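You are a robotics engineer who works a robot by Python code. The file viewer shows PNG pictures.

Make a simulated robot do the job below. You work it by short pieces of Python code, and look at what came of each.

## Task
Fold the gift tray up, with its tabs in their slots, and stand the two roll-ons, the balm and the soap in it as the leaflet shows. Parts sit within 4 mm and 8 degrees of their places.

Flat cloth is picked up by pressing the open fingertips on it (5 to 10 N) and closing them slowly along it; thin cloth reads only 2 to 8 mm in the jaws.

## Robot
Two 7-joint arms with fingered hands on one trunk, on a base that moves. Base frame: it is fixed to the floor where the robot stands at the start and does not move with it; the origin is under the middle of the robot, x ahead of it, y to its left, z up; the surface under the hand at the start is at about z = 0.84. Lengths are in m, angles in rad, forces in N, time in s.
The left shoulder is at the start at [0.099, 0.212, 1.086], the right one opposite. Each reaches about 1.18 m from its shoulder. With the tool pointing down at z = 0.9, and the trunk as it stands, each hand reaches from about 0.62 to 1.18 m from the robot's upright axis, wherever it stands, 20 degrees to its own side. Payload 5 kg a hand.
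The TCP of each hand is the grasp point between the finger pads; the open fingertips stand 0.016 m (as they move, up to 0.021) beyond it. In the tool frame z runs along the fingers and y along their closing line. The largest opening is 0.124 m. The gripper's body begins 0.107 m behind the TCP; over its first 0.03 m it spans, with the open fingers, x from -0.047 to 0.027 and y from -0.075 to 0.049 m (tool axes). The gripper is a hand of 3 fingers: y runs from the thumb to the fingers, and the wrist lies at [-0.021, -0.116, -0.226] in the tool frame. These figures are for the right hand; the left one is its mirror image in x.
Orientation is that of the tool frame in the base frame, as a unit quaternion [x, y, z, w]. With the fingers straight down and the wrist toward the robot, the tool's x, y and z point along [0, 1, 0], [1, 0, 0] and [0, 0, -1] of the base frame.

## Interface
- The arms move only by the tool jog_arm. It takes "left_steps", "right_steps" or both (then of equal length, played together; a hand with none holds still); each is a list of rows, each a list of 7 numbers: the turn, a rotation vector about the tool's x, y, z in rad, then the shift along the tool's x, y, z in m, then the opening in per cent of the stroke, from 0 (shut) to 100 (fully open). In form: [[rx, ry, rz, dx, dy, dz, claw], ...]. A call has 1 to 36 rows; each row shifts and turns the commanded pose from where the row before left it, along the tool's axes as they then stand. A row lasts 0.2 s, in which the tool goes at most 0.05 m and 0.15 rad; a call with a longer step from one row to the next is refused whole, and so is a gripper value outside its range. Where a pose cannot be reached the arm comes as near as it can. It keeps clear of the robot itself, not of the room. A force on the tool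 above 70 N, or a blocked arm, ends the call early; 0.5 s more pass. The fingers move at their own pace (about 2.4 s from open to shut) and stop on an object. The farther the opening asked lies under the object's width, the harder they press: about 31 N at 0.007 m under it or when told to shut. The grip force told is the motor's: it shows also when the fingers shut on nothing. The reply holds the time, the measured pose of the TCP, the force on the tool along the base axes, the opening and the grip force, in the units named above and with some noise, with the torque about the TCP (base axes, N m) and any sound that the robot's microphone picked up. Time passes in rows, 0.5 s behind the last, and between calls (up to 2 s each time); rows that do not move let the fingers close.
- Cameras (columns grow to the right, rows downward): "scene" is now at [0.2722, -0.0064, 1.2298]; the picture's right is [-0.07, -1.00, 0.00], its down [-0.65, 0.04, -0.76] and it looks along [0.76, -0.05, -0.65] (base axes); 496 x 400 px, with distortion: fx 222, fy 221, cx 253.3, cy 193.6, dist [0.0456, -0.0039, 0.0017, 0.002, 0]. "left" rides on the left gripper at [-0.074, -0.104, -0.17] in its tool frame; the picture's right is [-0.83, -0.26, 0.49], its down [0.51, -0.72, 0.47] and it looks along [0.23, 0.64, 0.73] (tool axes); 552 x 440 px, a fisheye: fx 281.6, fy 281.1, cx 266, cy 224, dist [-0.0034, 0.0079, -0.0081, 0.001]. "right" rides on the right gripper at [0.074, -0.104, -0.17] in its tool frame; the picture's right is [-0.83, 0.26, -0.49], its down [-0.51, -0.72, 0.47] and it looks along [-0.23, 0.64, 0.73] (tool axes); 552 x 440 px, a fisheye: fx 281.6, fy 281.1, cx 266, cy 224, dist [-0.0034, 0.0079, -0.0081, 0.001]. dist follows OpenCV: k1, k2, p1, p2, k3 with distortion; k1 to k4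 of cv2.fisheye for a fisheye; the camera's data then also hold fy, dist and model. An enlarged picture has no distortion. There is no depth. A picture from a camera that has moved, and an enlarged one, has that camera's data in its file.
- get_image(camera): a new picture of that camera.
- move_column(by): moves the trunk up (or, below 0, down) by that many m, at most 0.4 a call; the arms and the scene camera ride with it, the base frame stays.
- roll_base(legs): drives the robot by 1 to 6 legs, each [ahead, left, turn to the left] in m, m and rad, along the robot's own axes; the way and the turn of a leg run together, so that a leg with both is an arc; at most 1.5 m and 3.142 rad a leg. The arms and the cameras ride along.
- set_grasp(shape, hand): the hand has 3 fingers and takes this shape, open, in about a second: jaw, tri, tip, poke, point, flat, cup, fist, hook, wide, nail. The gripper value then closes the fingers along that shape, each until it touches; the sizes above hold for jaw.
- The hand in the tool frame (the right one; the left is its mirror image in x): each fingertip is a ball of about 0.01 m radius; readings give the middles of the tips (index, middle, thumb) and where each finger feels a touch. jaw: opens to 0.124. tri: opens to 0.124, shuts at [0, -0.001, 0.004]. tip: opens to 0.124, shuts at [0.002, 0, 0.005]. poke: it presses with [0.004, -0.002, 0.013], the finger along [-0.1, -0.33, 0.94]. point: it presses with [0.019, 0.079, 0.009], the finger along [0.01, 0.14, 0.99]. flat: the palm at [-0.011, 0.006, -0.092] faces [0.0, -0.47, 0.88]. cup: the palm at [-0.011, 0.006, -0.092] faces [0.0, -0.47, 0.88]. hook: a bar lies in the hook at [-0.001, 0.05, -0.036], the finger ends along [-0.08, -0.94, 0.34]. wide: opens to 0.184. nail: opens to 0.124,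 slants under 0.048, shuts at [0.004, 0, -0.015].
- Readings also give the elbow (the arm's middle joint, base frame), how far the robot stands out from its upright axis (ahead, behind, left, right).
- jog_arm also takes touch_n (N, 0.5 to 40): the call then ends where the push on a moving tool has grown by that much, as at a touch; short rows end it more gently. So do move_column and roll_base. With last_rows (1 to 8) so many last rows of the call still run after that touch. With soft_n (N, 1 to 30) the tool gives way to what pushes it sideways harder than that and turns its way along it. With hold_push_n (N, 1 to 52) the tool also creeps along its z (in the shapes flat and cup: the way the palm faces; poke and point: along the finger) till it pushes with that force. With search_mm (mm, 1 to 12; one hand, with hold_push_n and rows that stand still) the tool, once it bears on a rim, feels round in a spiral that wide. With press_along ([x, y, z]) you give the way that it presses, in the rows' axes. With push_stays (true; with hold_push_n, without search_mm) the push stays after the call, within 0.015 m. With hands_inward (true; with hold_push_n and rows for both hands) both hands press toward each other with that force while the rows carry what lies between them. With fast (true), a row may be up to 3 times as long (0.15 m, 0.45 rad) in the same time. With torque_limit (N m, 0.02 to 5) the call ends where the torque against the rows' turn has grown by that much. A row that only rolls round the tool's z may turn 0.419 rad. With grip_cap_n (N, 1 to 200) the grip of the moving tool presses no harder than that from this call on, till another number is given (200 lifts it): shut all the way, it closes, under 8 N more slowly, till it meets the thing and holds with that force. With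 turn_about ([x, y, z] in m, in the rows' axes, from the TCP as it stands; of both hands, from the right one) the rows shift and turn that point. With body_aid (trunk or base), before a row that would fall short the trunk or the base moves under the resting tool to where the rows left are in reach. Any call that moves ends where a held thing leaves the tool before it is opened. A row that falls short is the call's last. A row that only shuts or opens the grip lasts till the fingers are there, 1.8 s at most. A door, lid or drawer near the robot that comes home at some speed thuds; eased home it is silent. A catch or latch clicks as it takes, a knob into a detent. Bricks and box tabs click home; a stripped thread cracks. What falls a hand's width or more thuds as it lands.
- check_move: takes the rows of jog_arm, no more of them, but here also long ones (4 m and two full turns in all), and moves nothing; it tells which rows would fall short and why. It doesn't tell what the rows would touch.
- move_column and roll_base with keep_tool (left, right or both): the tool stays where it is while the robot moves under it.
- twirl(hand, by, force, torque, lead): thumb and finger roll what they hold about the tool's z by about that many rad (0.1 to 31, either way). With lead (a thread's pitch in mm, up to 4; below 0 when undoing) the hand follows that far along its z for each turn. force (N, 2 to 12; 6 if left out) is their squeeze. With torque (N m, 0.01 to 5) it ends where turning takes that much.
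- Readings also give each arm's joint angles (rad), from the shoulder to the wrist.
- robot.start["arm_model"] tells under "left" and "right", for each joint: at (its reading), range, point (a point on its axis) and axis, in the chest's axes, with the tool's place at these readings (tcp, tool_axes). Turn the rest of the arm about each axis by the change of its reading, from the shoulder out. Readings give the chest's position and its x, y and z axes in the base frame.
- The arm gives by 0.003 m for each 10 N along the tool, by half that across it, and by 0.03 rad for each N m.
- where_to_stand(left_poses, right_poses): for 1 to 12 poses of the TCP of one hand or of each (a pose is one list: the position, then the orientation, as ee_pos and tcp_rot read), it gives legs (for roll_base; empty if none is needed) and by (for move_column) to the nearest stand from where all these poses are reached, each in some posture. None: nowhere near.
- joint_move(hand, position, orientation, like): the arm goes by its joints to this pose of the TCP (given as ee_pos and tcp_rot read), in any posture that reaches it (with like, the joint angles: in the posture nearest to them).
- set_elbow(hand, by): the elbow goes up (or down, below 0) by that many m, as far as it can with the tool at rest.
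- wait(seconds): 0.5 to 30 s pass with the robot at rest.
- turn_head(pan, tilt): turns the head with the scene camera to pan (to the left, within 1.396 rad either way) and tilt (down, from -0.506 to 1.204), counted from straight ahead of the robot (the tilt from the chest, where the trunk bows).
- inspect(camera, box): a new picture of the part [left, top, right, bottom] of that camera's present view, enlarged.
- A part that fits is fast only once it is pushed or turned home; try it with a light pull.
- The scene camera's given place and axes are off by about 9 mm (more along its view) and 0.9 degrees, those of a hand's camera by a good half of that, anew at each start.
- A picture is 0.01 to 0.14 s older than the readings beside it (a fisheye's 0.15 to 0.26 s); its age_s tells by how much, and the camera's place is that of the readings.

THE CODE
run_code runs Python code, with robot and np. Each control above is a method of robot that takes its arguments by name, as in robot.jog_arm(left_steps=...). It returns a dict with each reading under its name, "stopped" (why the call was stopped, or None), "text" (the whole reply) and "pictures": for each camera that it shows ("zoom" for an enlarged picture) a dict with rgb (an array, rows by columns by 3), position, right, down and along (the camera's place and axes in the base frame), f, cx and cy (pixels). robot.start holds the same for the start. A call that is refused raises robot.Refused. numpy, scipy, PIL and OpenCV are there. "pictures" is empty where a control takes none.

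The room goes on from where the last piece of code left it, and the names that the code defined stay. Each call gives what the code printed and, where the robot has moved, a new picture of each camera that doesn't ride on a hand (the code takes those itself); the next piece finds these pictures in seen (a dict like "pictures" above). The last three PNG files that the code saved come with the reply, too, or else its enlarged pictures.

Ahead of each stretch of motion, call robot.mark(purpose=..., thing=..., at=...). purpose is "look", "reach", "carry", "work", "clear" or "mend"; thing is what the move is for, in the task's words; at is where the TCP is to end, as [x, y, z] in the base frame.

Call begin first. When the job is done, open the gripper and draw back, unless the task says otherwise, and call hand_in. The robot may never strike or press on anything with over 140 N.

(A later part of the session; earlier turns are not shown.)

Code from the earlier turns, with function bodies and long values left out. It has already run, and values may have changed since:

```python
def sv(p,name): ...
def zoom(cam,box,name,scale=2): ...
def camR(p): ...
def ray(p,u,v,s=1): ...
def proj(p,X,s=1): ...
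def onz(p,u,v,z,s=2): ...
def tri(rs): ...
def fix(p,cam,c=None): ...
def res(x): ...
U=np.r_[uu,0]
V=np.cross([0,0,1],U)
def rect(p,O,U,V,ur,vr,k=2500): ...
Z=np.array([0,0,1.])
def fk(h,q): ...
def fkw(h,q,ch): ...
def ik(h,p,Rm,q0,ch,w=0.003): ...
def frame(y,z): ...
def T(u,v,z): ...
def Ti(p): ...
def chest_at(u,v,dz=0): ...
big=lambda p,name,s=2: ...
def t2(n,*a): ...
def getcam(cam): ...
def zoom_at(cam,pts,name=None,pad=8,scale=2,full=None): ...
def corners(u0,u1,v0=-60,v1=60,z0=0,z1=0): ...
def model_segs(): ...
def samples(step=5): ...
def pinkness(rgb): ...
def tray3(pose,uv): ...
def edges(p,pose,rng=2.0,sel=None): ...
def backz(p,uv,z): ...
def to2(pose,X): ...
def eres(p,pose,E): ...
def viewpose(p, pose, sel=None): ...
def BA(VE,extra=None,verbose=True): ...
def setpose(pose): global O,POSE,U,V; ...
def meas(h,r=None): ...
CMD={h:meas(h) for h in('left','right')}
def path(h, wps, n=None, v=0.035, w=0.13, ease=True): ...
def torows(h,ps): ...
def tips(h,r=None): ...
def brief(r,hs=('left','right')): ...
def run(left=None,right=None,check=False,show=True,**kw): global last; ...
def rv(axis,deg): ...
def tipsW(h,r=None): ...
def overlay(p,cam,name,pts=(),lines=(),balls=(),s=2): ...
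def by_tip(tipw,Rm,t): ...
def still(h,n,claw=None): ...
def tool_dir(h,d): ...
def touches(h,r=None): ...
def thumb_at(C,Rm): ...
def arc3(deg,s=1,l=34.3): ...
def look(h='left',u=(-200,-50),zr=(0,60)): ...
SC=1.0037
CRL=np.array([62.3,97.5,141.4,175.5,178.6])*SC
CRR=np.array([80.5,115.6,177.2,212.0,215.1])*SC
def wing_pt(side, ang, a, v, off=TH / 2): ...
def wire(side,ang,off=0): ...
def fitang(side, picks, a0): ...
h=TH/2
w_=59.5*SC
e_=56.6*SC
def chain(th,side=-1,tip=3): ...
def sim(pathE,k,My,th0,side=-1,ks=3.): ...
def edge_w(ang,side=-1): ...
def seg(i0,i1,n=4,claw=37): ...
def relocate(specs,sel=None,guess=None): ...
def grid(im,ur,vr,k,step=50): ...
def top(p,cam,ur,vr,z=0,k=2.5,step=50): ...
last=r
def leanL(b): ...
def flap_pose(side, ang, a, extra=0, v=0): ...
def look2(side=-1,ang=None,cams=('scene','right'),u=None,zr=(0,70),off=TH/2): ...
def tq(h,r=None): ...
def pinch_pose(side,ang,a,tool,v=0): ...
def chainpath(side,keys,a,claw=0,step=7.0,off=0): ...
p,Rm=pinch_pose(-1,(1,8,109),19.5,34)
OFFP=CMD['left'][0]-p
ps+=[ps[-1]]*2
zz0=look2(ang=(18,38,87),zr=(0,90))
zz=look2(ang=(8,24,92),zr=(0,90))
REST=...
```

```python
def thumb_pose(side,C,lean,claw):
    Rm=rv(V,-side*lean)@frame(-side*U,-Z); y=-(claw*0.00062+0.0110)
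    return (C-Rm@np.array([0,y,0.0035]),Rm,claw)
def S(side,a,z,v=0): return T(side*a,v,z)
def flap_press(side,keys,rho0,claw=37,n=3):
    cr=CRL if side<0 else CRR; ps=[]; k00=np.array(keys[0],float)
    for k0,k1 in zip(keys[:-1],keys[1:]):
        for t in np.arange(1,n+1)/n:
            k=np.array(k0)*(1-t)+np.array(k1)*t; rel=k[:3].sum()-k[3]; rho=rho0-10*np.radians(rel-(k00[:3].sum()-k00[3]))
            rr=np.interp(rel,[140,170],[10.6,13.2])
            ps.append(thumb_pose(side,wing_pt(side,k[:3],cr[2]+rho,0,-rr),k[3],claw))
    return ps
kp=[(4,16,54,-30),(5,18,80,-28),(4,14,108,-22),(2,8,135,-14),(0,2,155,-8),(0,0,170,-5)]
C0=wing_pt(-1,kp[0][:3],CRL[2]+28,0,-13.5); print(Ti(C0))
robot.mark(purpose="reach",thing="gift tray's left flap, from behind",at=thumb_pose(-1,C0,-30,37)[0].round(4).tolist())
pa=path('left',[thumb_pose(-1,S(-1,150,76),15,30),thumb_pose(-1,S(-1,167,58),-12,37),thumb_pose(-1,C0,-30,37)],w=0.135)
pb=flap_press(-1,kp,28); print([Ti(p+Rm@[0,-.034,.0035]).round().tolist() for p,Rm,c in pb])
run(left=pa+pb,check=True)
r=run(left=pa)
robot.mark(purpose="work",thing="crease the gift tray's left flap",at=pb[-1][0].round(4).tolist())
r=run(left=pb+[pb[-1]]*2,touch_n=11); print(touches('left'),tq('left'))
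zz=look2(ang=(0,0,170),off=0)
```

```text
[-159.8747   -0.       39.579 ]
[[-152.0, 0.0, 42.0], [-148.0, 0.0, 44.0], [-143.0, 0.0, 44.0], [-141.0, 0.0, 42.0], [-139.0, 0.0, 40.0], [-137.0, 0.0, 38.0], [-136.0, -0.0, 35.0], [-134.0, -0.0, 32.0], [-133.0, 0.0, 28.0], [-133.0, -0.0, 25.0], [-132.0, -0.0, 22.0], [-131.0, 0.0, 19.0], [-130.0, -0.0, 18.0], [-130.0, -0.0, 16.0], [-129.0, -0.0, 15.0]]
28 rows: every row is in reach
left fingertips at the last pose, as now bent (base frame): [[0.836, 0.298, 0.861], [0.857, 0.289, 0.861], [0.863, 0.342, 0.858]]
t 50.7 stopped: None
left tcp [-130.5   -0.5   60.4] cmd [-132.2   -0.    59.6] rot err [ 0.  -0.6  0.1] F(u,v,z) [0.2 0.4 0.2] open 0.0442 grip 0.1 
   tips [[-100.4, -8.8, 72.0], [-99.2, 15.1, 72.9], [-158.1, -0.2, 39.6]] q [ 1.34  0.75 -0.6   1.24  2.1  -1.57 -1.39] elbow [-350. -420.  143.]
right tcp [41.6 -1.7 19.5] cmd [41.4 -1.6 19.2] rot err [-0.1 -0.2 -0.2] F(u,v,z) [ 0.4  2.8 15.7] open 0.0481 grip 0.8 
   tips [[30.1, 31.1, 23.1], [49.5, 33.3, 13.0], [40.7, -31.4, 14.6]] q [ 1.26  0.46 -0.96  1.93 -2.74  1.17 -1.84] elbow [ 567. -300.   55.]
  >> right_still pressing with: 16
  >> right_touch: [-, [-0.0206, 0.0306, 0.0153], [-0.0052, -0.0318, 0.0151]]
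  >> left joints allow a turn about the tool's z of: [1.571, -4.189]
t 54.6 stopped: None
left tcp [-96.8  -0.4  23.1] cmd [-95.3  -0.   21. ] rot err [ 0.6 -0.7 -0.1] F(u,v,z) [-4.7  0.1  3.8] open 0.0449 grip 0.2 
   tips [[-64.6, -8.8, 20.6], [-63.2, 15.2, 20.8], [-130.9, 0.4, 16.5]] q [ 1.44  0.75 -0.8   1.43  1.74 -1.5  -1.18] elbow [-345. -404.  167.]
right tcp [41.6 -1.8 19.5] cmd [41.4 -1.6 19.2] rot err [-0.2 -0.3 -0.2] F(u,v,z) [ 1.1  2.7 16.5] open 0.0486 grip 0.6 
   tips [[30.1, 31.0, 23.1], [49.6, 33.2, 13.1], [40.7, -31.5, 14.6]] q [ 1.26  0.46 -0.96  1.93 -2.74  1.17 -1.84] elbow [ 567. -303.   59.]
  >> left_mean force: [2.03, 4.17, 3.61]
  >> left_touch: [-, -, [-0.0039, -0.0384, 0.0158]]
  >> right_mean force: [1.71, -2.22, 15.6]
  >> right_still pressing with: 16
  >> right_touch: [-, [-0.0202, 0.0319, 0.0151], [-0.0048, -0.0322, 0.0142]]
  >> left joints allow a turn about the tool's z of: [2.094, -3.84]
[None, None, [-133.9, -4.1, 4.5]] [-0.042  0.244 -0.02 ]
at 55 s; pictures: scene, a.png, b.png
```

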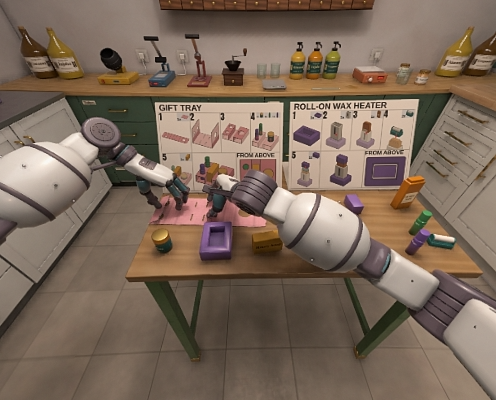

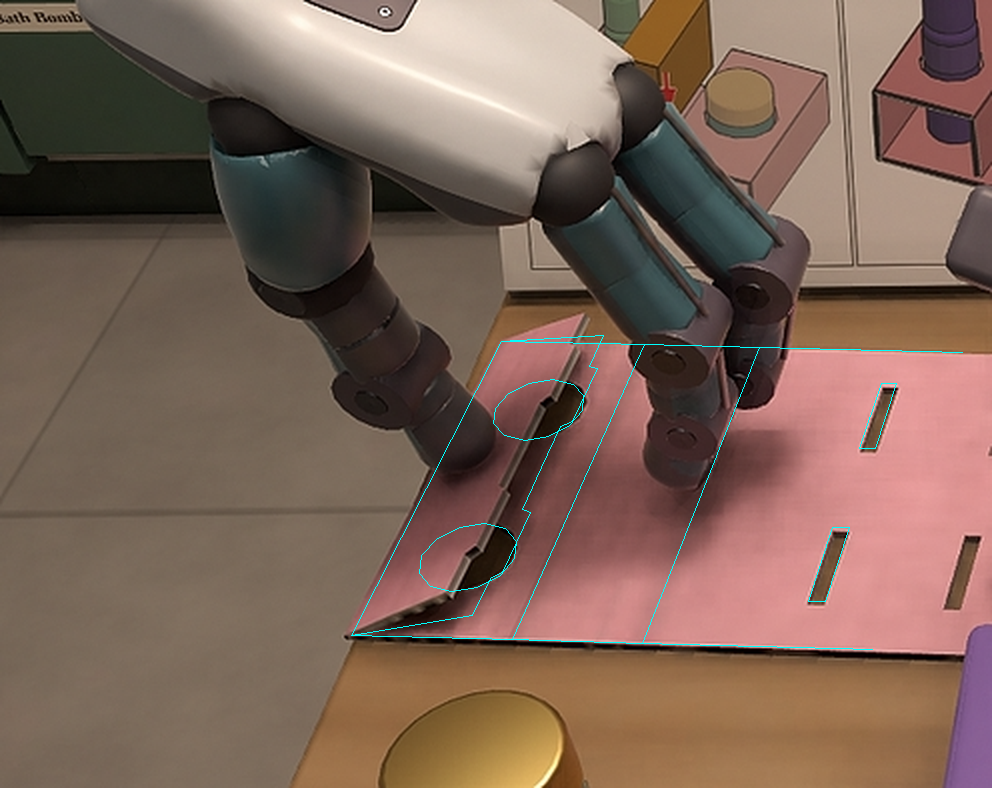

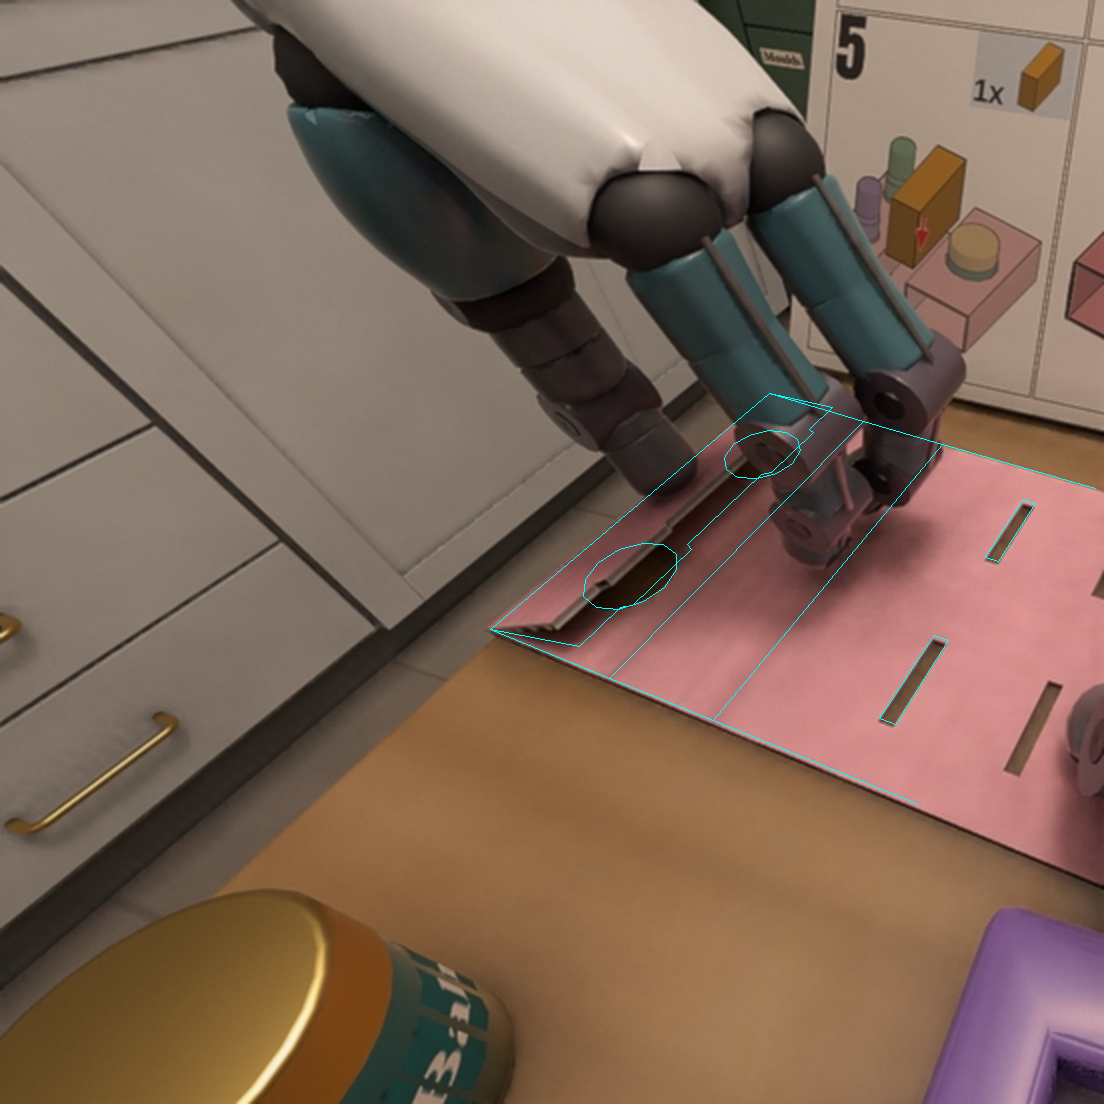

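```python
fitang(-1,[(zz[0],'scene',(451,593),CRL[3],-e_,0),(zz[0],'scene',(585,315),CRL[3],e_,-h),(zz[0],'scene',(350,636),CRL[2],-w_,0),(zz[1],'right',(555,628),CRL[3],-e_,0),(zz[1],'right',(492,630),CRL[2],-w_,0)],[0,0,150])
p0,Rm=CMD['left']
ps=[(p0+(U*a-Z*b)/1000,Rm,37) for a,b in((1.5,.6),(3,1.2),(4.5,1.9),(6,2.6),(7,3.2),(7,3.2),(7,3.2))]
r=run(left=ps,touch_n=9); print(touches('left'),tq('left'))
zz=look2(ang=(0,0,170),off=0)
```

```text
angles [ -0.4   0.  154.4] res [ 2.  1. -1. -3.  2.  1.  2. -3. -1.  1.]
t 56.7 stopped: None
left tcp [-88.1  -0.   23.2] cmd [-88.3  -0.   17.8] rot err [ 0.6 -0.8 -0.1] F(u,v,z) [0.3 0.  7.9] open 0.0439 grip 0.0 
   tips [[-56.0, -8.4, 20.6], [-54.5, 15.6, 20.9], [-118.3, -0.8, 17.7]] q [ 1.44  0.74 -0.8   1.44  1.73 -1.49 -1.17] elbow [-344. -399.  166.]
right tcp [41.6 -1.9 19.5] cmd [41.4 -1.6 19.2] rot err [-0.1 -0.2 -0.2] F(u,v,z) [-0.6  3.4 15.1] open 0.0486 grip 0.5 
   tips [[30.2, 30.9, 23.1], [49.6, 33.1, 13.0], [40.7, -31.6, 14.6]] q [ 1.25  0.46 -0.96  1.93 -2.74  1.17 -1.84] elbow [ 567. -303.   59.]
  >> left_mean force: [0.43, 0.15, 7.07]
  >> left_touch: [-, -, [-0.0047, -0.0346, 0.0159]]
  >> right_mean force: [2.8, -1.39, 15.38]
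  >> right_still pressing with: 16
  >> right_touch: [-, [-0.0211, 0.0308, 0.0153], [-0.005, -0.0318, 0.014]]
  >> left joints allow a turn about the tool's z of: [2.094, -3.84]
[None, None, [-121.5, -4.5, 4.8]] [-0.045  0.275  0.   ]
at 57 s; pictures: scene, a.png, b.png
```

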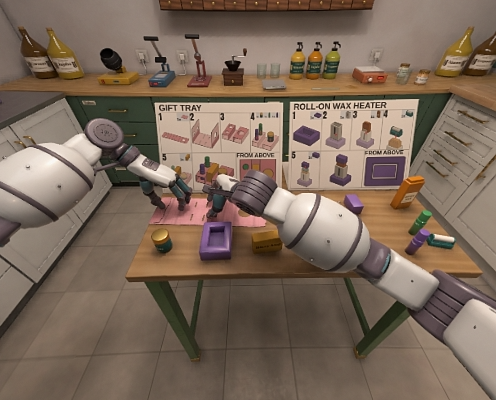

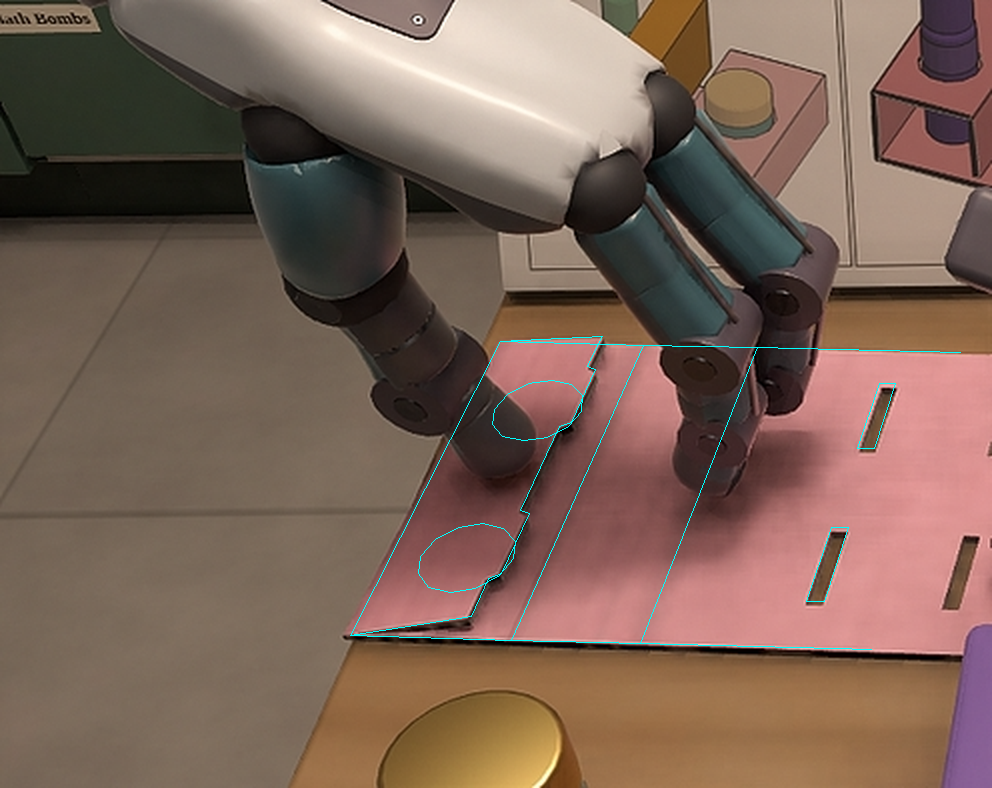

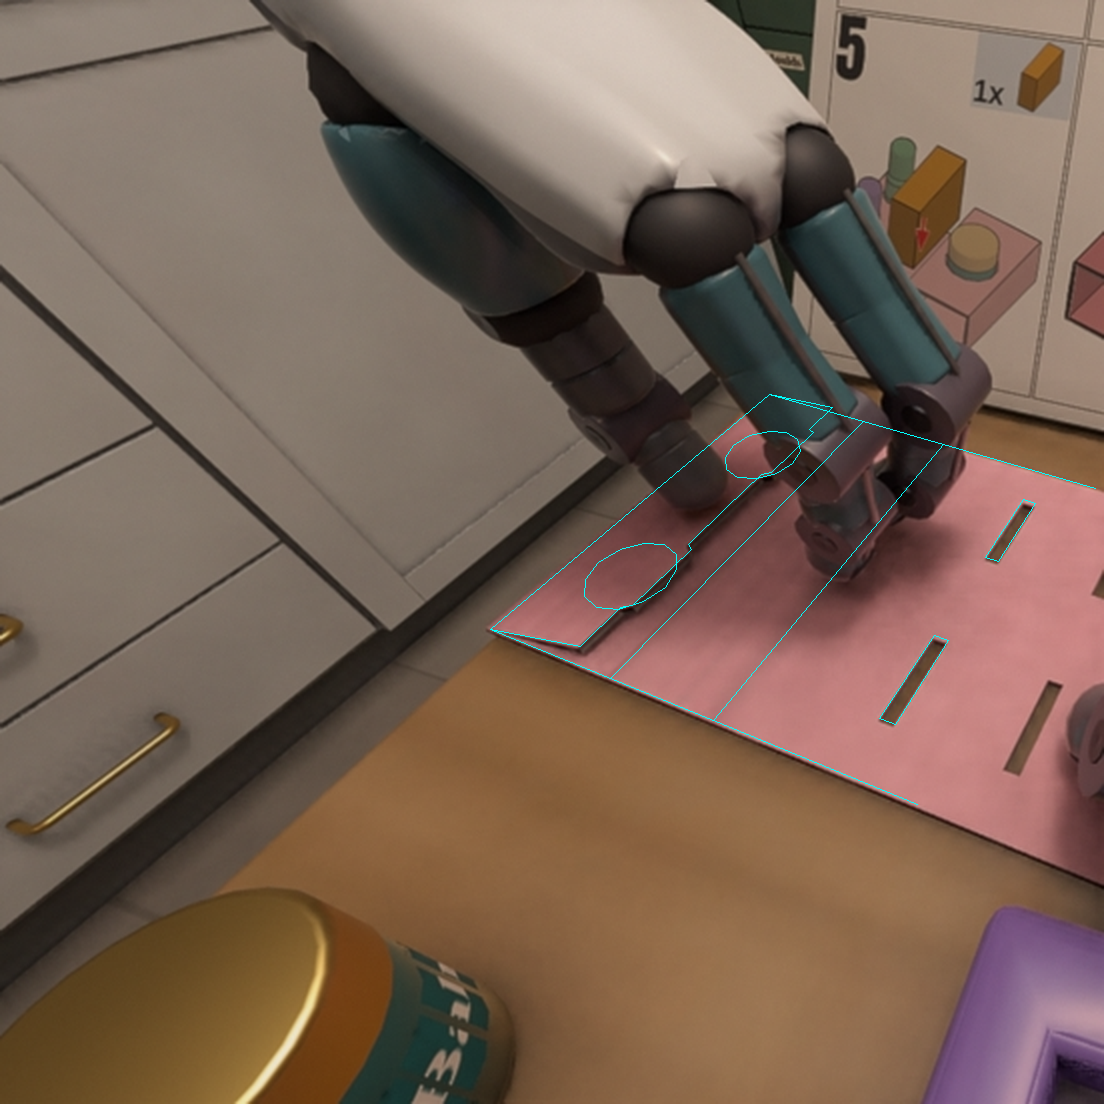

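```python
pa=path('left',[thumb_pose(-1,S(-1,132,34),-15,37),thumb_pose(-1,S(-1,152,36),-30,42),thumb_pose(-1,S(-1,166,18),-45,50)],v=0.012)
robot.mark(purpose="reach",thing="underside of the gift tray's left wing",at=pa[-1][0].round(4).tolist())
r=run(left=pa); print(touches('left'))
zz=look2(ang=(3,14,85),off=0)
```

```text
t 59.0 stopped: None
left tcp [-138.5   -0.7   51.7] cmd [-138.8   -0.    50.2] rot err [ 0.1 -0.6  0. ] F(u,v,z) [ 0.7  0.5 -0.6] open 0.0596 grip 0.1 
   tips [[-105.4, -9.8, 76.9], [-106.2, 15.0, 76.5], [-165.2, -0.3, 20.2]] q [ 1.29  0.69 -0.53  1.09  2.28 -1.63 -1.51] elbow [-327. -418.  117.]
right tcp [41.6 -1.7 19.5] cmd [41.4 -1.6 19.2] rot err [-0.1 -0.2 -0.2] F(u,v,z) [ 0.5  1.9 14.5] open 0.0486 grip 0.8 
   tips [[30.1, 31.1, 23.1], [49.5, 33.3, 13.0], [40.7, -31.4, 14.6]] q [ 1.25  0.46 -0.96  1.93 -2.74  1.17 -1.84] elbow [ 567. -303.   59.]
  >> right_still pressing with: 16
  >> right_touch: [-, [-0.0207, 0.0316, 0.0153], [-0.0047, -0.0328, 0.0151]]
  >> left joints allow a turn about the tool's z of: [1.396, -4.538]
[]
at 59 s; pictures: scene, a.png, b.png
```

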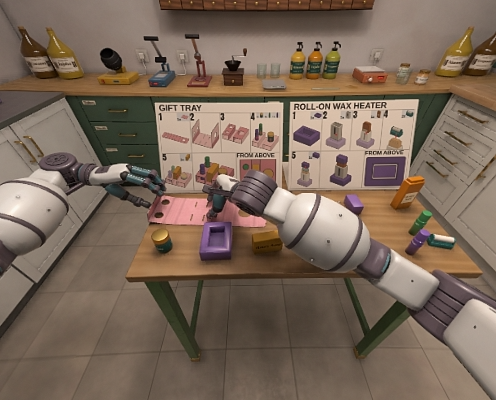

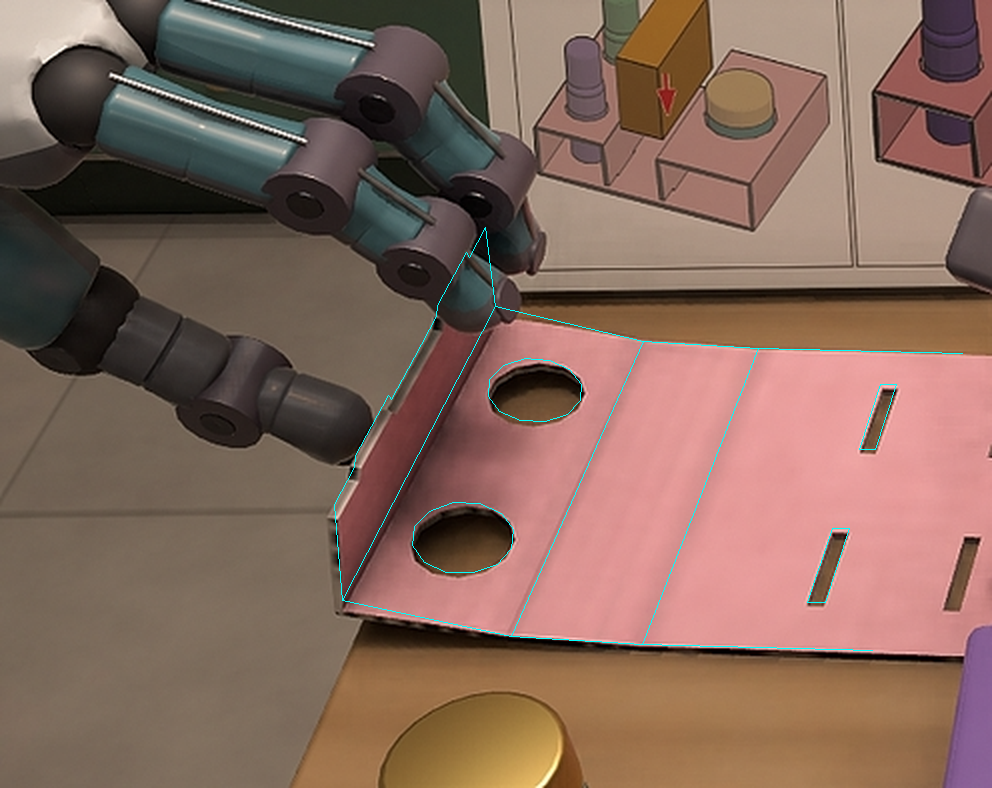

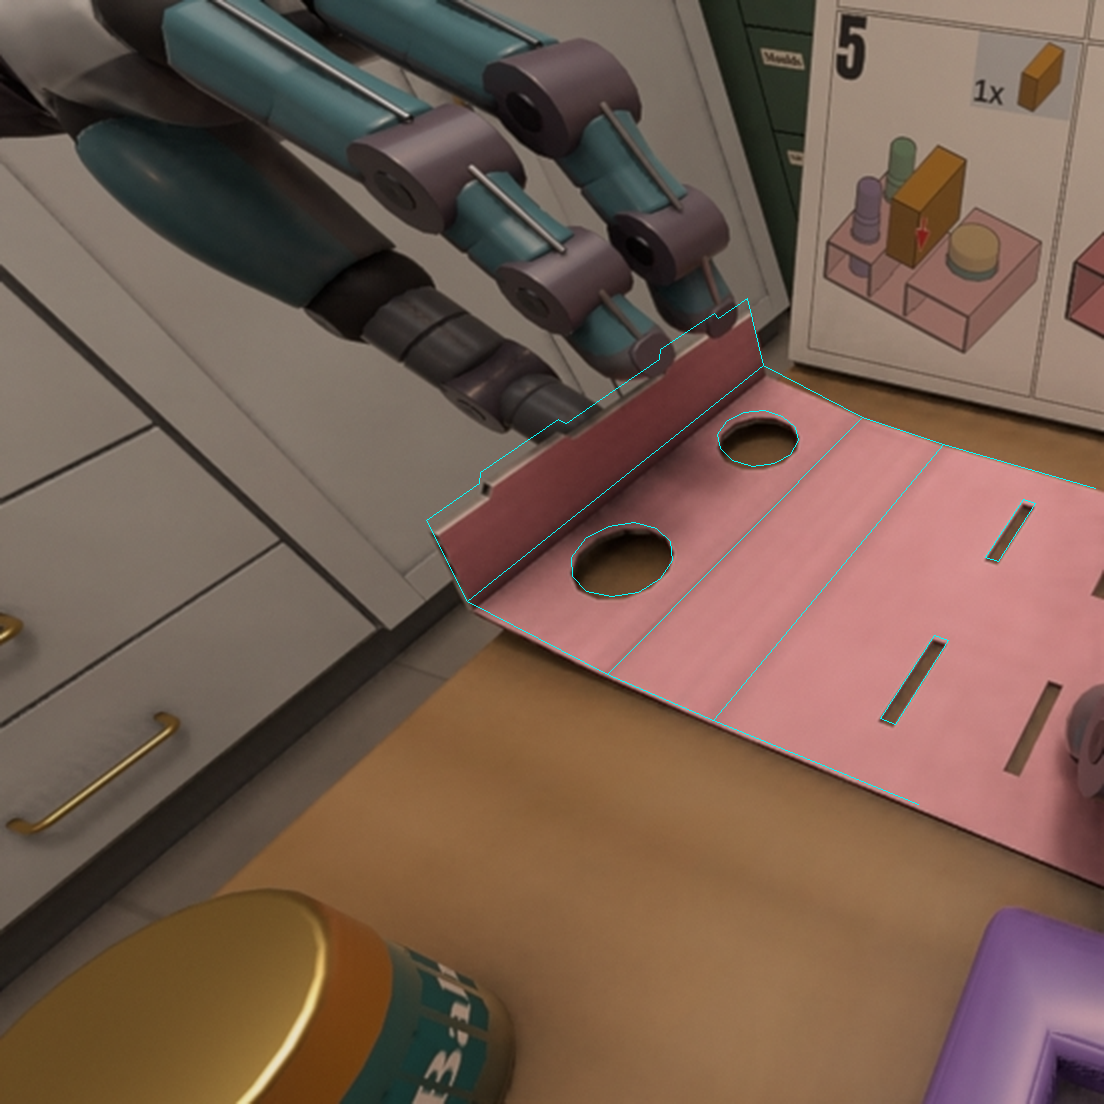

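```python
REST=fitang(-1,[(zz[0],'scene',(333,516),CRL[3],-e_,0),(zz[0],'scene',(341,611),CRL[2],-w_,0),(zz[0],'scene',(463,541),120.1*SC,-30,h),(zz[1],'right',(434,536),CRL[3],-e_,0),(zz[1],'right',(751,315),CRL[3],e_,0),(zz[1],'right',(622,564),120.1*SC,-30,h),(zz[1],'right',(473,609),CRL[2],-w_,0),(zz[1],'right',(758,444),120.1*SC,30,h)],[3,11,88])
CMD['left']=(meas('left')[0],CMD['left'][1]); print(last['left_fingertips'])
def corner(side,ang): return wing_pt(side,ang,(CRL if side<0 else CRR)[2],0,0)
def dirw(side,deg): return side*U*np.cos(np.radians(deg))+Z*np.sin(np.radians(deg))   # 0 = outward, 90 = up
K=corner(-1,REST); print(Ti(K))
C1=K+0.0108*dirw(-1,-11)
pa=path('left',[thumb_pose(-1,C1-0.004*U,-45,50)],n=3)
pb=[thumb_pose(-1,C1+U*d/1000,-45,50) for d in(-3,-2,-1.2,-0.4,0.4,1.2,2,2.6)]
r=run(left=pa+pb,touch_n=1.5); print(touches('left'))
zz=look2(u=(-180,-90),zr=(0,50))
```

```text
angles [ 2.7  7.6 91.8] res [ 3.  3.  2.  2.  1.  1.  1. -3. -2. -4.  2. -2.  2.  2.  1. -3.]
[[-0.0089, 0.0413, 0.0053], [0.0159, 0.0403, 0.0052], [0.0001, -0.0411, 0.0036]]
[-141.1787    0.        8.3707]
t 61.1 stopped: stopped in row 8 (left hand): the force on the tool changed by as much as was asked; the commanded pose now lies on the row's line, as far along as the tool got
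left tcp [-126.     0.9   37.9] cmd [-126.     0.9   37.9] rot err [0. 0. 0.] F(u,v,z) [-0.9  0.1 -0.4] open 0.0603 grip 0.0 
   tips [[-92.9, -8.3, 63.1], [-93.6, 16.5, 62.6], [-153.5, 1.8, 5.1]] q [ 1.27  0.68 -0.53  1.09  2.26 -1.62 -1.52] elbow [-323. -418.  111.]
right tcp [41.5 -1.8 19.5] cmd [41.4 -1.6 19.2] rot err [-0.1 -0.2 -0.2] F(u,v,z) [ 0.9  1.5 16.7] open 0.0486 grip 0.8 
   tips [[30.0, 31.0, 23.1], [49.5, 33.1, 13.0], [40.6, -31.6, 14.6]] q [ 1.25  0.46 -0.96  1.93 -2.74  1.17 -1.84] elbow [ 567. -303.   59.]
  >> left_touch: [-, -, [0.0045, -0.0451, 0.0152]]
  >> right_still pressing with: 16
  >> right_touch: [-, [-0.0213, 0.0309, 0.0149], [-0.0049, -0.0323, 0.015]]
  >> left joints allow a turn about the tool's z of: [1.396, -4.538]
  >> stopped in row 8 (left hand): the force on the tool changed by as much as was asked; the commanded pose now lies on the row's line, as far along as the tool got
[None, None, [-147.4, 5.8, -4.6]]
at 61 s; pictures: scene, a.png, b.png
```

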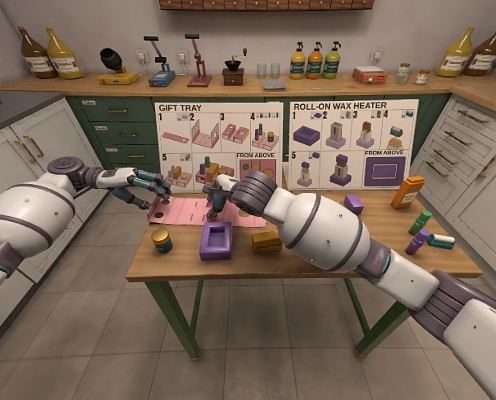

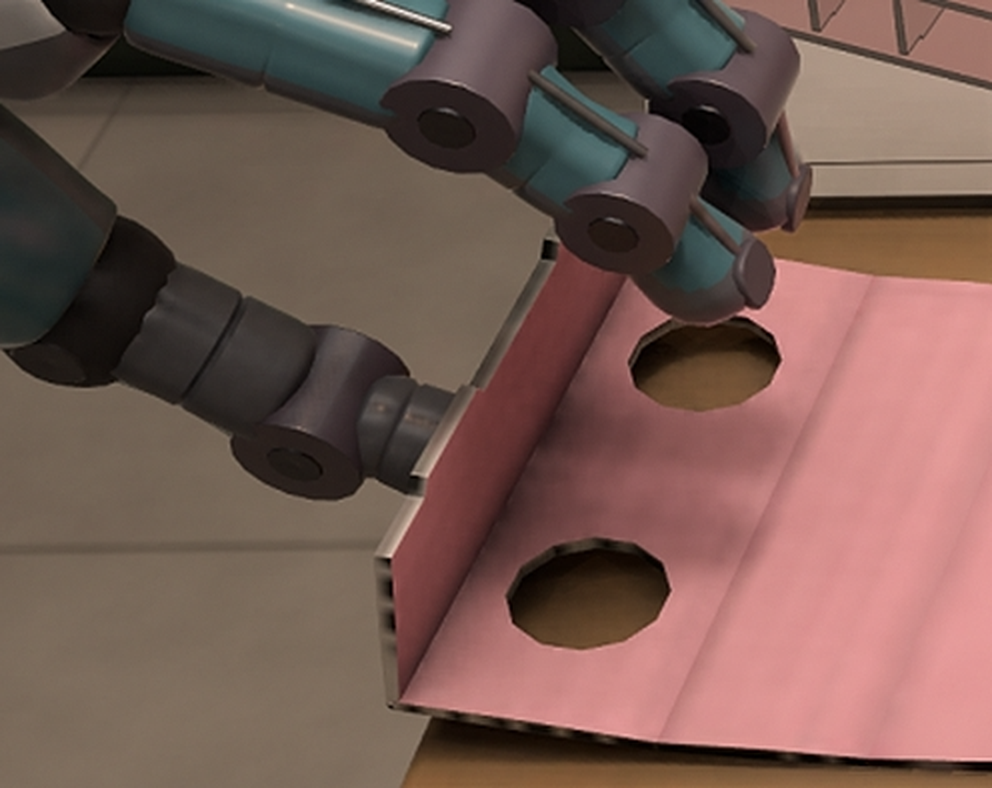

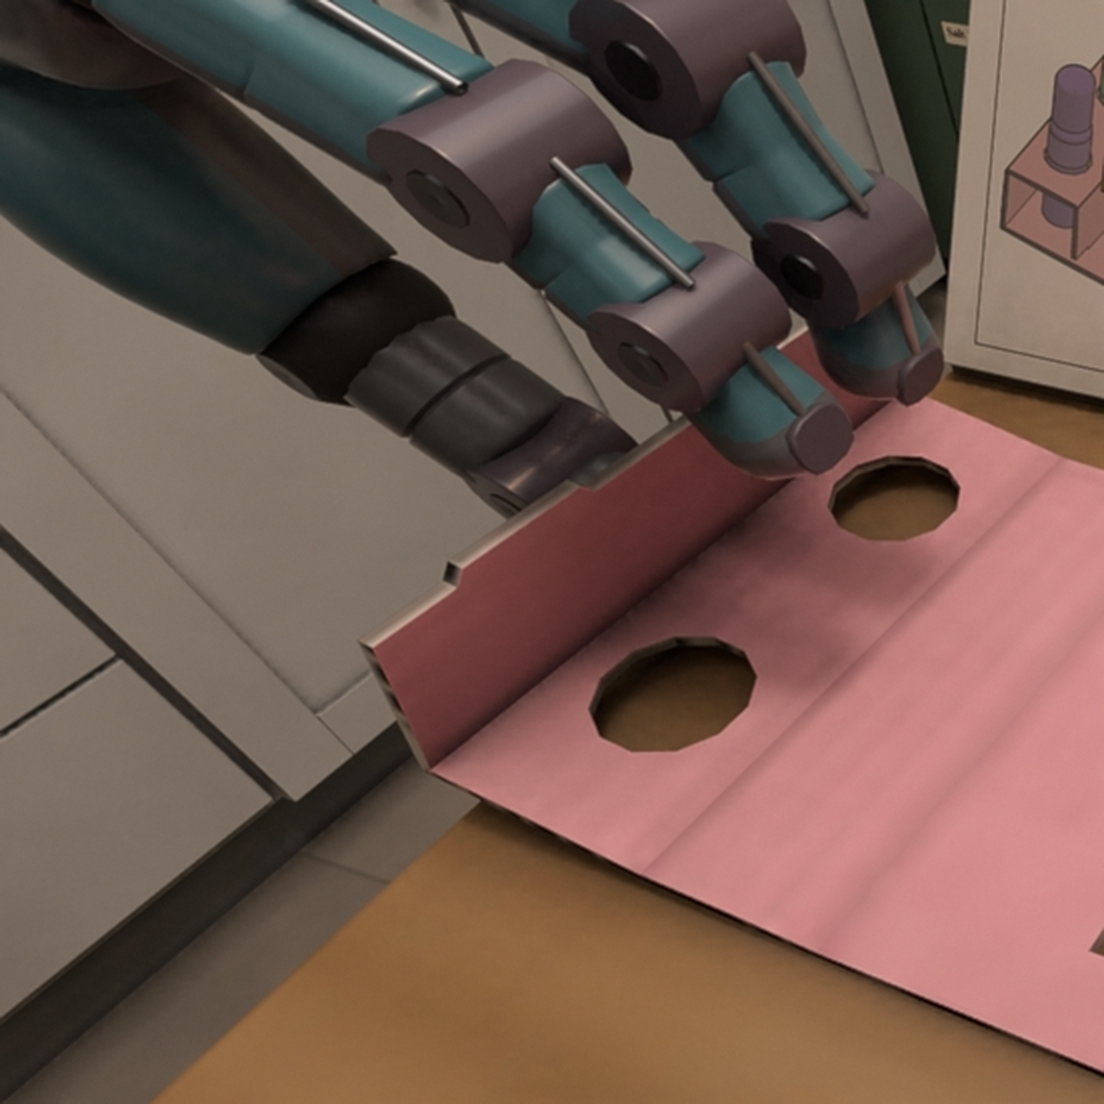

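```python
CMD['left']=(CMD['left'][0],rv(V,-45)@frame(U,-Z))
C2=tipsW('left')[2].copy(); p0,Rm=CMD['left']
ps=[(p0+(U*a+Z*b)/1000,Rm,50) for a,b in((-0.6,1.8),(-0.4,3.8),(0.3,3.8),(1,3.8),(1.7,3.8),(2.4,3.8),(3.1,3.8),(3.8,3.8),(4.4,3.8))]
r=run(left=ps,touch_n=2.5); print(touches('left'))
zz=look2(u=(-180,-90),zr=(0,50))
```

```text
t 63.0 stopped: stopped in row 7 (left hand): the force on the tool changed by as much as was asked; the commanded pose now lies on the row's line, as far along as the tool got
left tcp [-123.8    0.4   41.2] cmd [-123.8    0.4   41.2] rot err [0. 0. 0.] F(u,v,z) [-1.8 -0.  -0.4] open 0.0603 grip 0.0 
   tips [[-90.6, -8.7, 66.3], [-91.4, 16.1, 65.9], [-151.4, 1.3, 8.5]] q [ 1.27  0.68 -0.52  1.1   2.26 -1.61 -1.51] elbow [-325. -423.  108.]
right tcp [41.6 -1.8 19.5] cmd [41.4 -1.6 19.2] rot err [-0.1 -0.2 -0.2] F(u,v,z) [ 1.1  1.8 15.6] open 0.0486 grip 0.7 
   tips [[30.1, 31.0, 23.1], [49.6, 33.2, 13.0], [40.7, -31.5, 14.6]] q [ 1.25  0.46 -0.96  1.93 -2.74  1.17 -1.84] elbow [ 567. -303.   59.]
  >> left_touch: [-, -, [-0.0004, -0.0339, 0.0091]]
  >> right_still pressing with: 16
  >> right_touch: [-, [-0.0204, 0.031, 0.0146], [-0.005, -0.0322, 0.0149]]
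  >> left joints allow a turn about the tool's z of: [1.396, -4.538]
  >> stopped in row 7 (left hand): the force on the tool changed by as much as was asked; the commanded pose now lies on the row's line, as far along as the tool got
[None, None, [-141.6, 0.3, 11.0]]
at 63 s; pictures: scene, a.png, b.png
```

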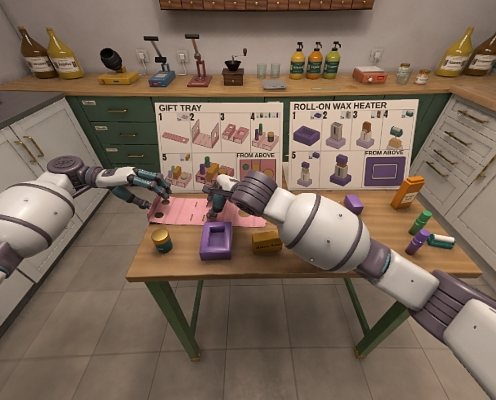

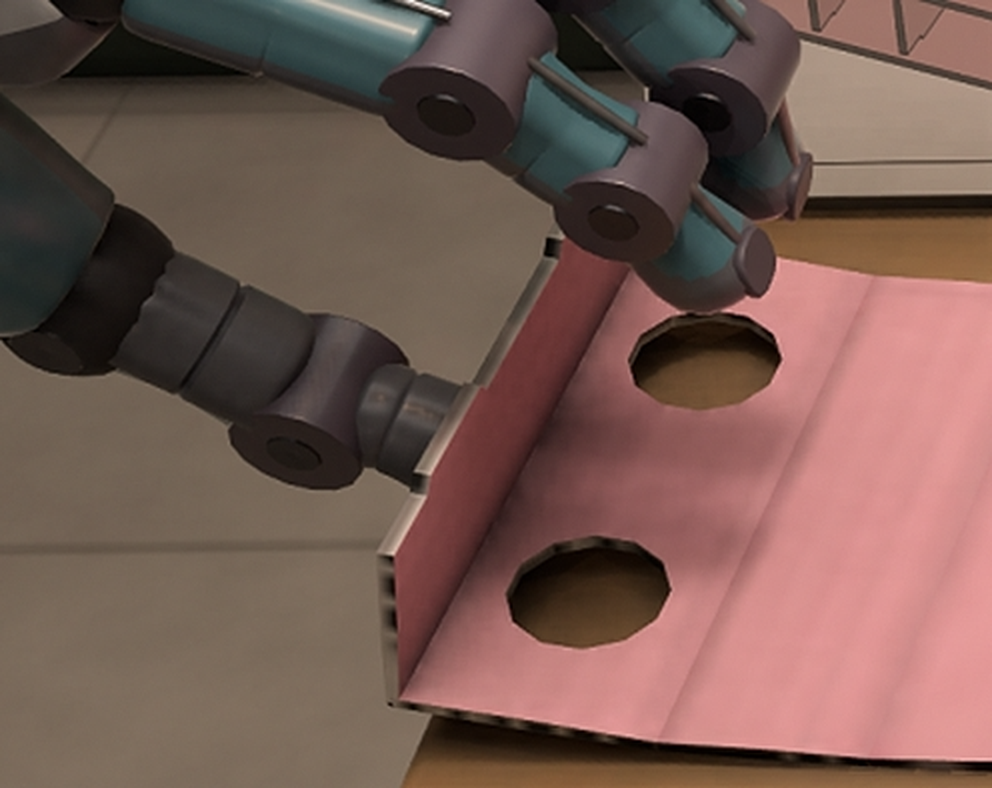

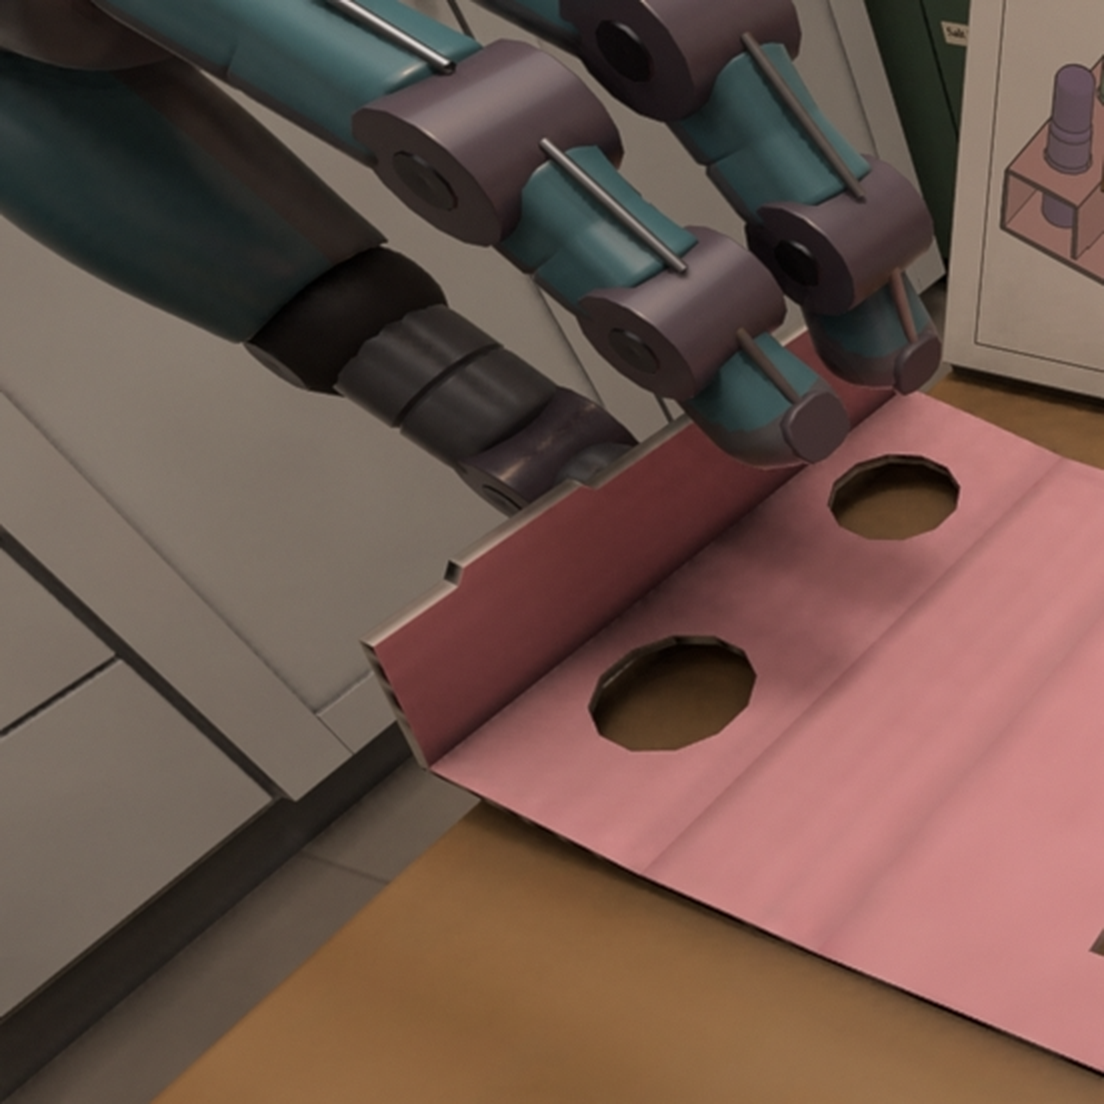

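```python
CMD['left']=(CMD['left'][0],rv(V,-45)@frame(U,-Z))
def roll_C(side,k,g0,lam0,r=9.7):
    psi=k[0]+k[1]; K=corner(side,(k[0],k[1],90)); g=g0+k[2]-lam0
    if g>=psi-90: return K+r/1000*dirw(side,g)
    return K-0.010*np.radians(psi-90-g)*dirw(side,psi)+r/1000*dirw(side,psi-90)
def roll(side,keys,g0,lam0,step=4.0,off=0,r=9.7):
    ps=[]
    for k0,k1 in zip(keys[:-1],keys[1:]):
        k0=np.array(k0,float);k1=np.array(k1,float); n=int(np.ceil(np.abs(k1-k0)[:2].max()/step))
        for t in np.arange(1,n+1)/n:
            k=k0+(k1-k0)*t; ps.append(thumb_pose(side,roll_C(side,k,g0,lam0,r)+off,k[2],k[3]))
    return ps
KR=[(2.7,7.6,-45,50),(3,17,-42,50),(12,32,-34,50),(25,48,-25,50),(40,62,-19,42),(55,72,-18,28),(70,82,-18,22)]
ps=roll(-1,KR[:4],-4,-45,off=0.001*V)
print(Ti(CMD['left'][0]),[Ti(p).round(1).tolist() for p,_,_ in ps[:4]])
run(left=roll(-1,KR,-4,-45),check=True)
robot.mark(purpose="work",thing="roll the gift tray's left wing over",at=ps[-1][0].round(4).tolist())
r=run(left=ps+[ps[-1]]*2); print(touches('left'))
zz=look2(ang=(25,48,90),off=0,zr=(0,90))
```

```text
[-123.8209    0.4213   41.199 ] [[-122.6, 1.0, 42.1], [-121.4, 1.0, 44.2], [-120.0, 1.0, 46.3], [-117.1, 1.0, 51.2]]
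23 rows: every row is in reach
left fingertips at the last pose, as now bent (base frame): [[0.8, 0.22, 0.919], [0.823, 0.211, 0.919], [0.84, 0.289, 0.895]]
t 65.8 stopped: None
left tcp [-82.7  -0.1  81. ] cmd [-80.2   1.   79.5] rot err [ 0.4 -0.5 -0.4] F(u,v,z) [-4.   0.5  1.4] open 0.0614 grip 0.0 
   tips [[-43.0, -9.4, 93.3], [-43.8, 15.4, 93.1], [-119.8, 0.8, 59.7]] q [ 1.38  0.73 -0.64  1.36  2.01 -1.52 -1.26] elbow [-345. -409.  148.]
right tcp [41.6 -1.8 19.5] cmd [41.4 -1.6 19.2] rot err [-0.2 -0.1 -0.1] F(u,v,z) [ 1.4  1.9 16.1] open 0.0482 grip 0.9 
   tips [[30.1, 31.0, 23.0], [49.6, 33.2, 13.0], [40.7, -31.5, 14.7]] q [ 1.25  0.46 -0.96  1.93 -2.74  1.17 -1.84] elbow [ 567. -303.   59.]
  >> left_mean force: [1.31, 2.95, 1.76]
  >> left_touch: [-, -, [-0.0008, -0.037, 0.0095]]
  >> right_mean force: [1.51, -2.09, 15.99]
  >> right_still pressing with: 16
  >> right_touch: [-, [-0.021, 0.0313, 0.0146], [-0.0049, -0.0323, 0.0156]]
  >> left joints allow a turn about the tool's z of: [1.92, -4.014]
[None, None, [-112.4, -0.6, 57.0]]
at 66 s; pictures: scene, a.png, b.png
```

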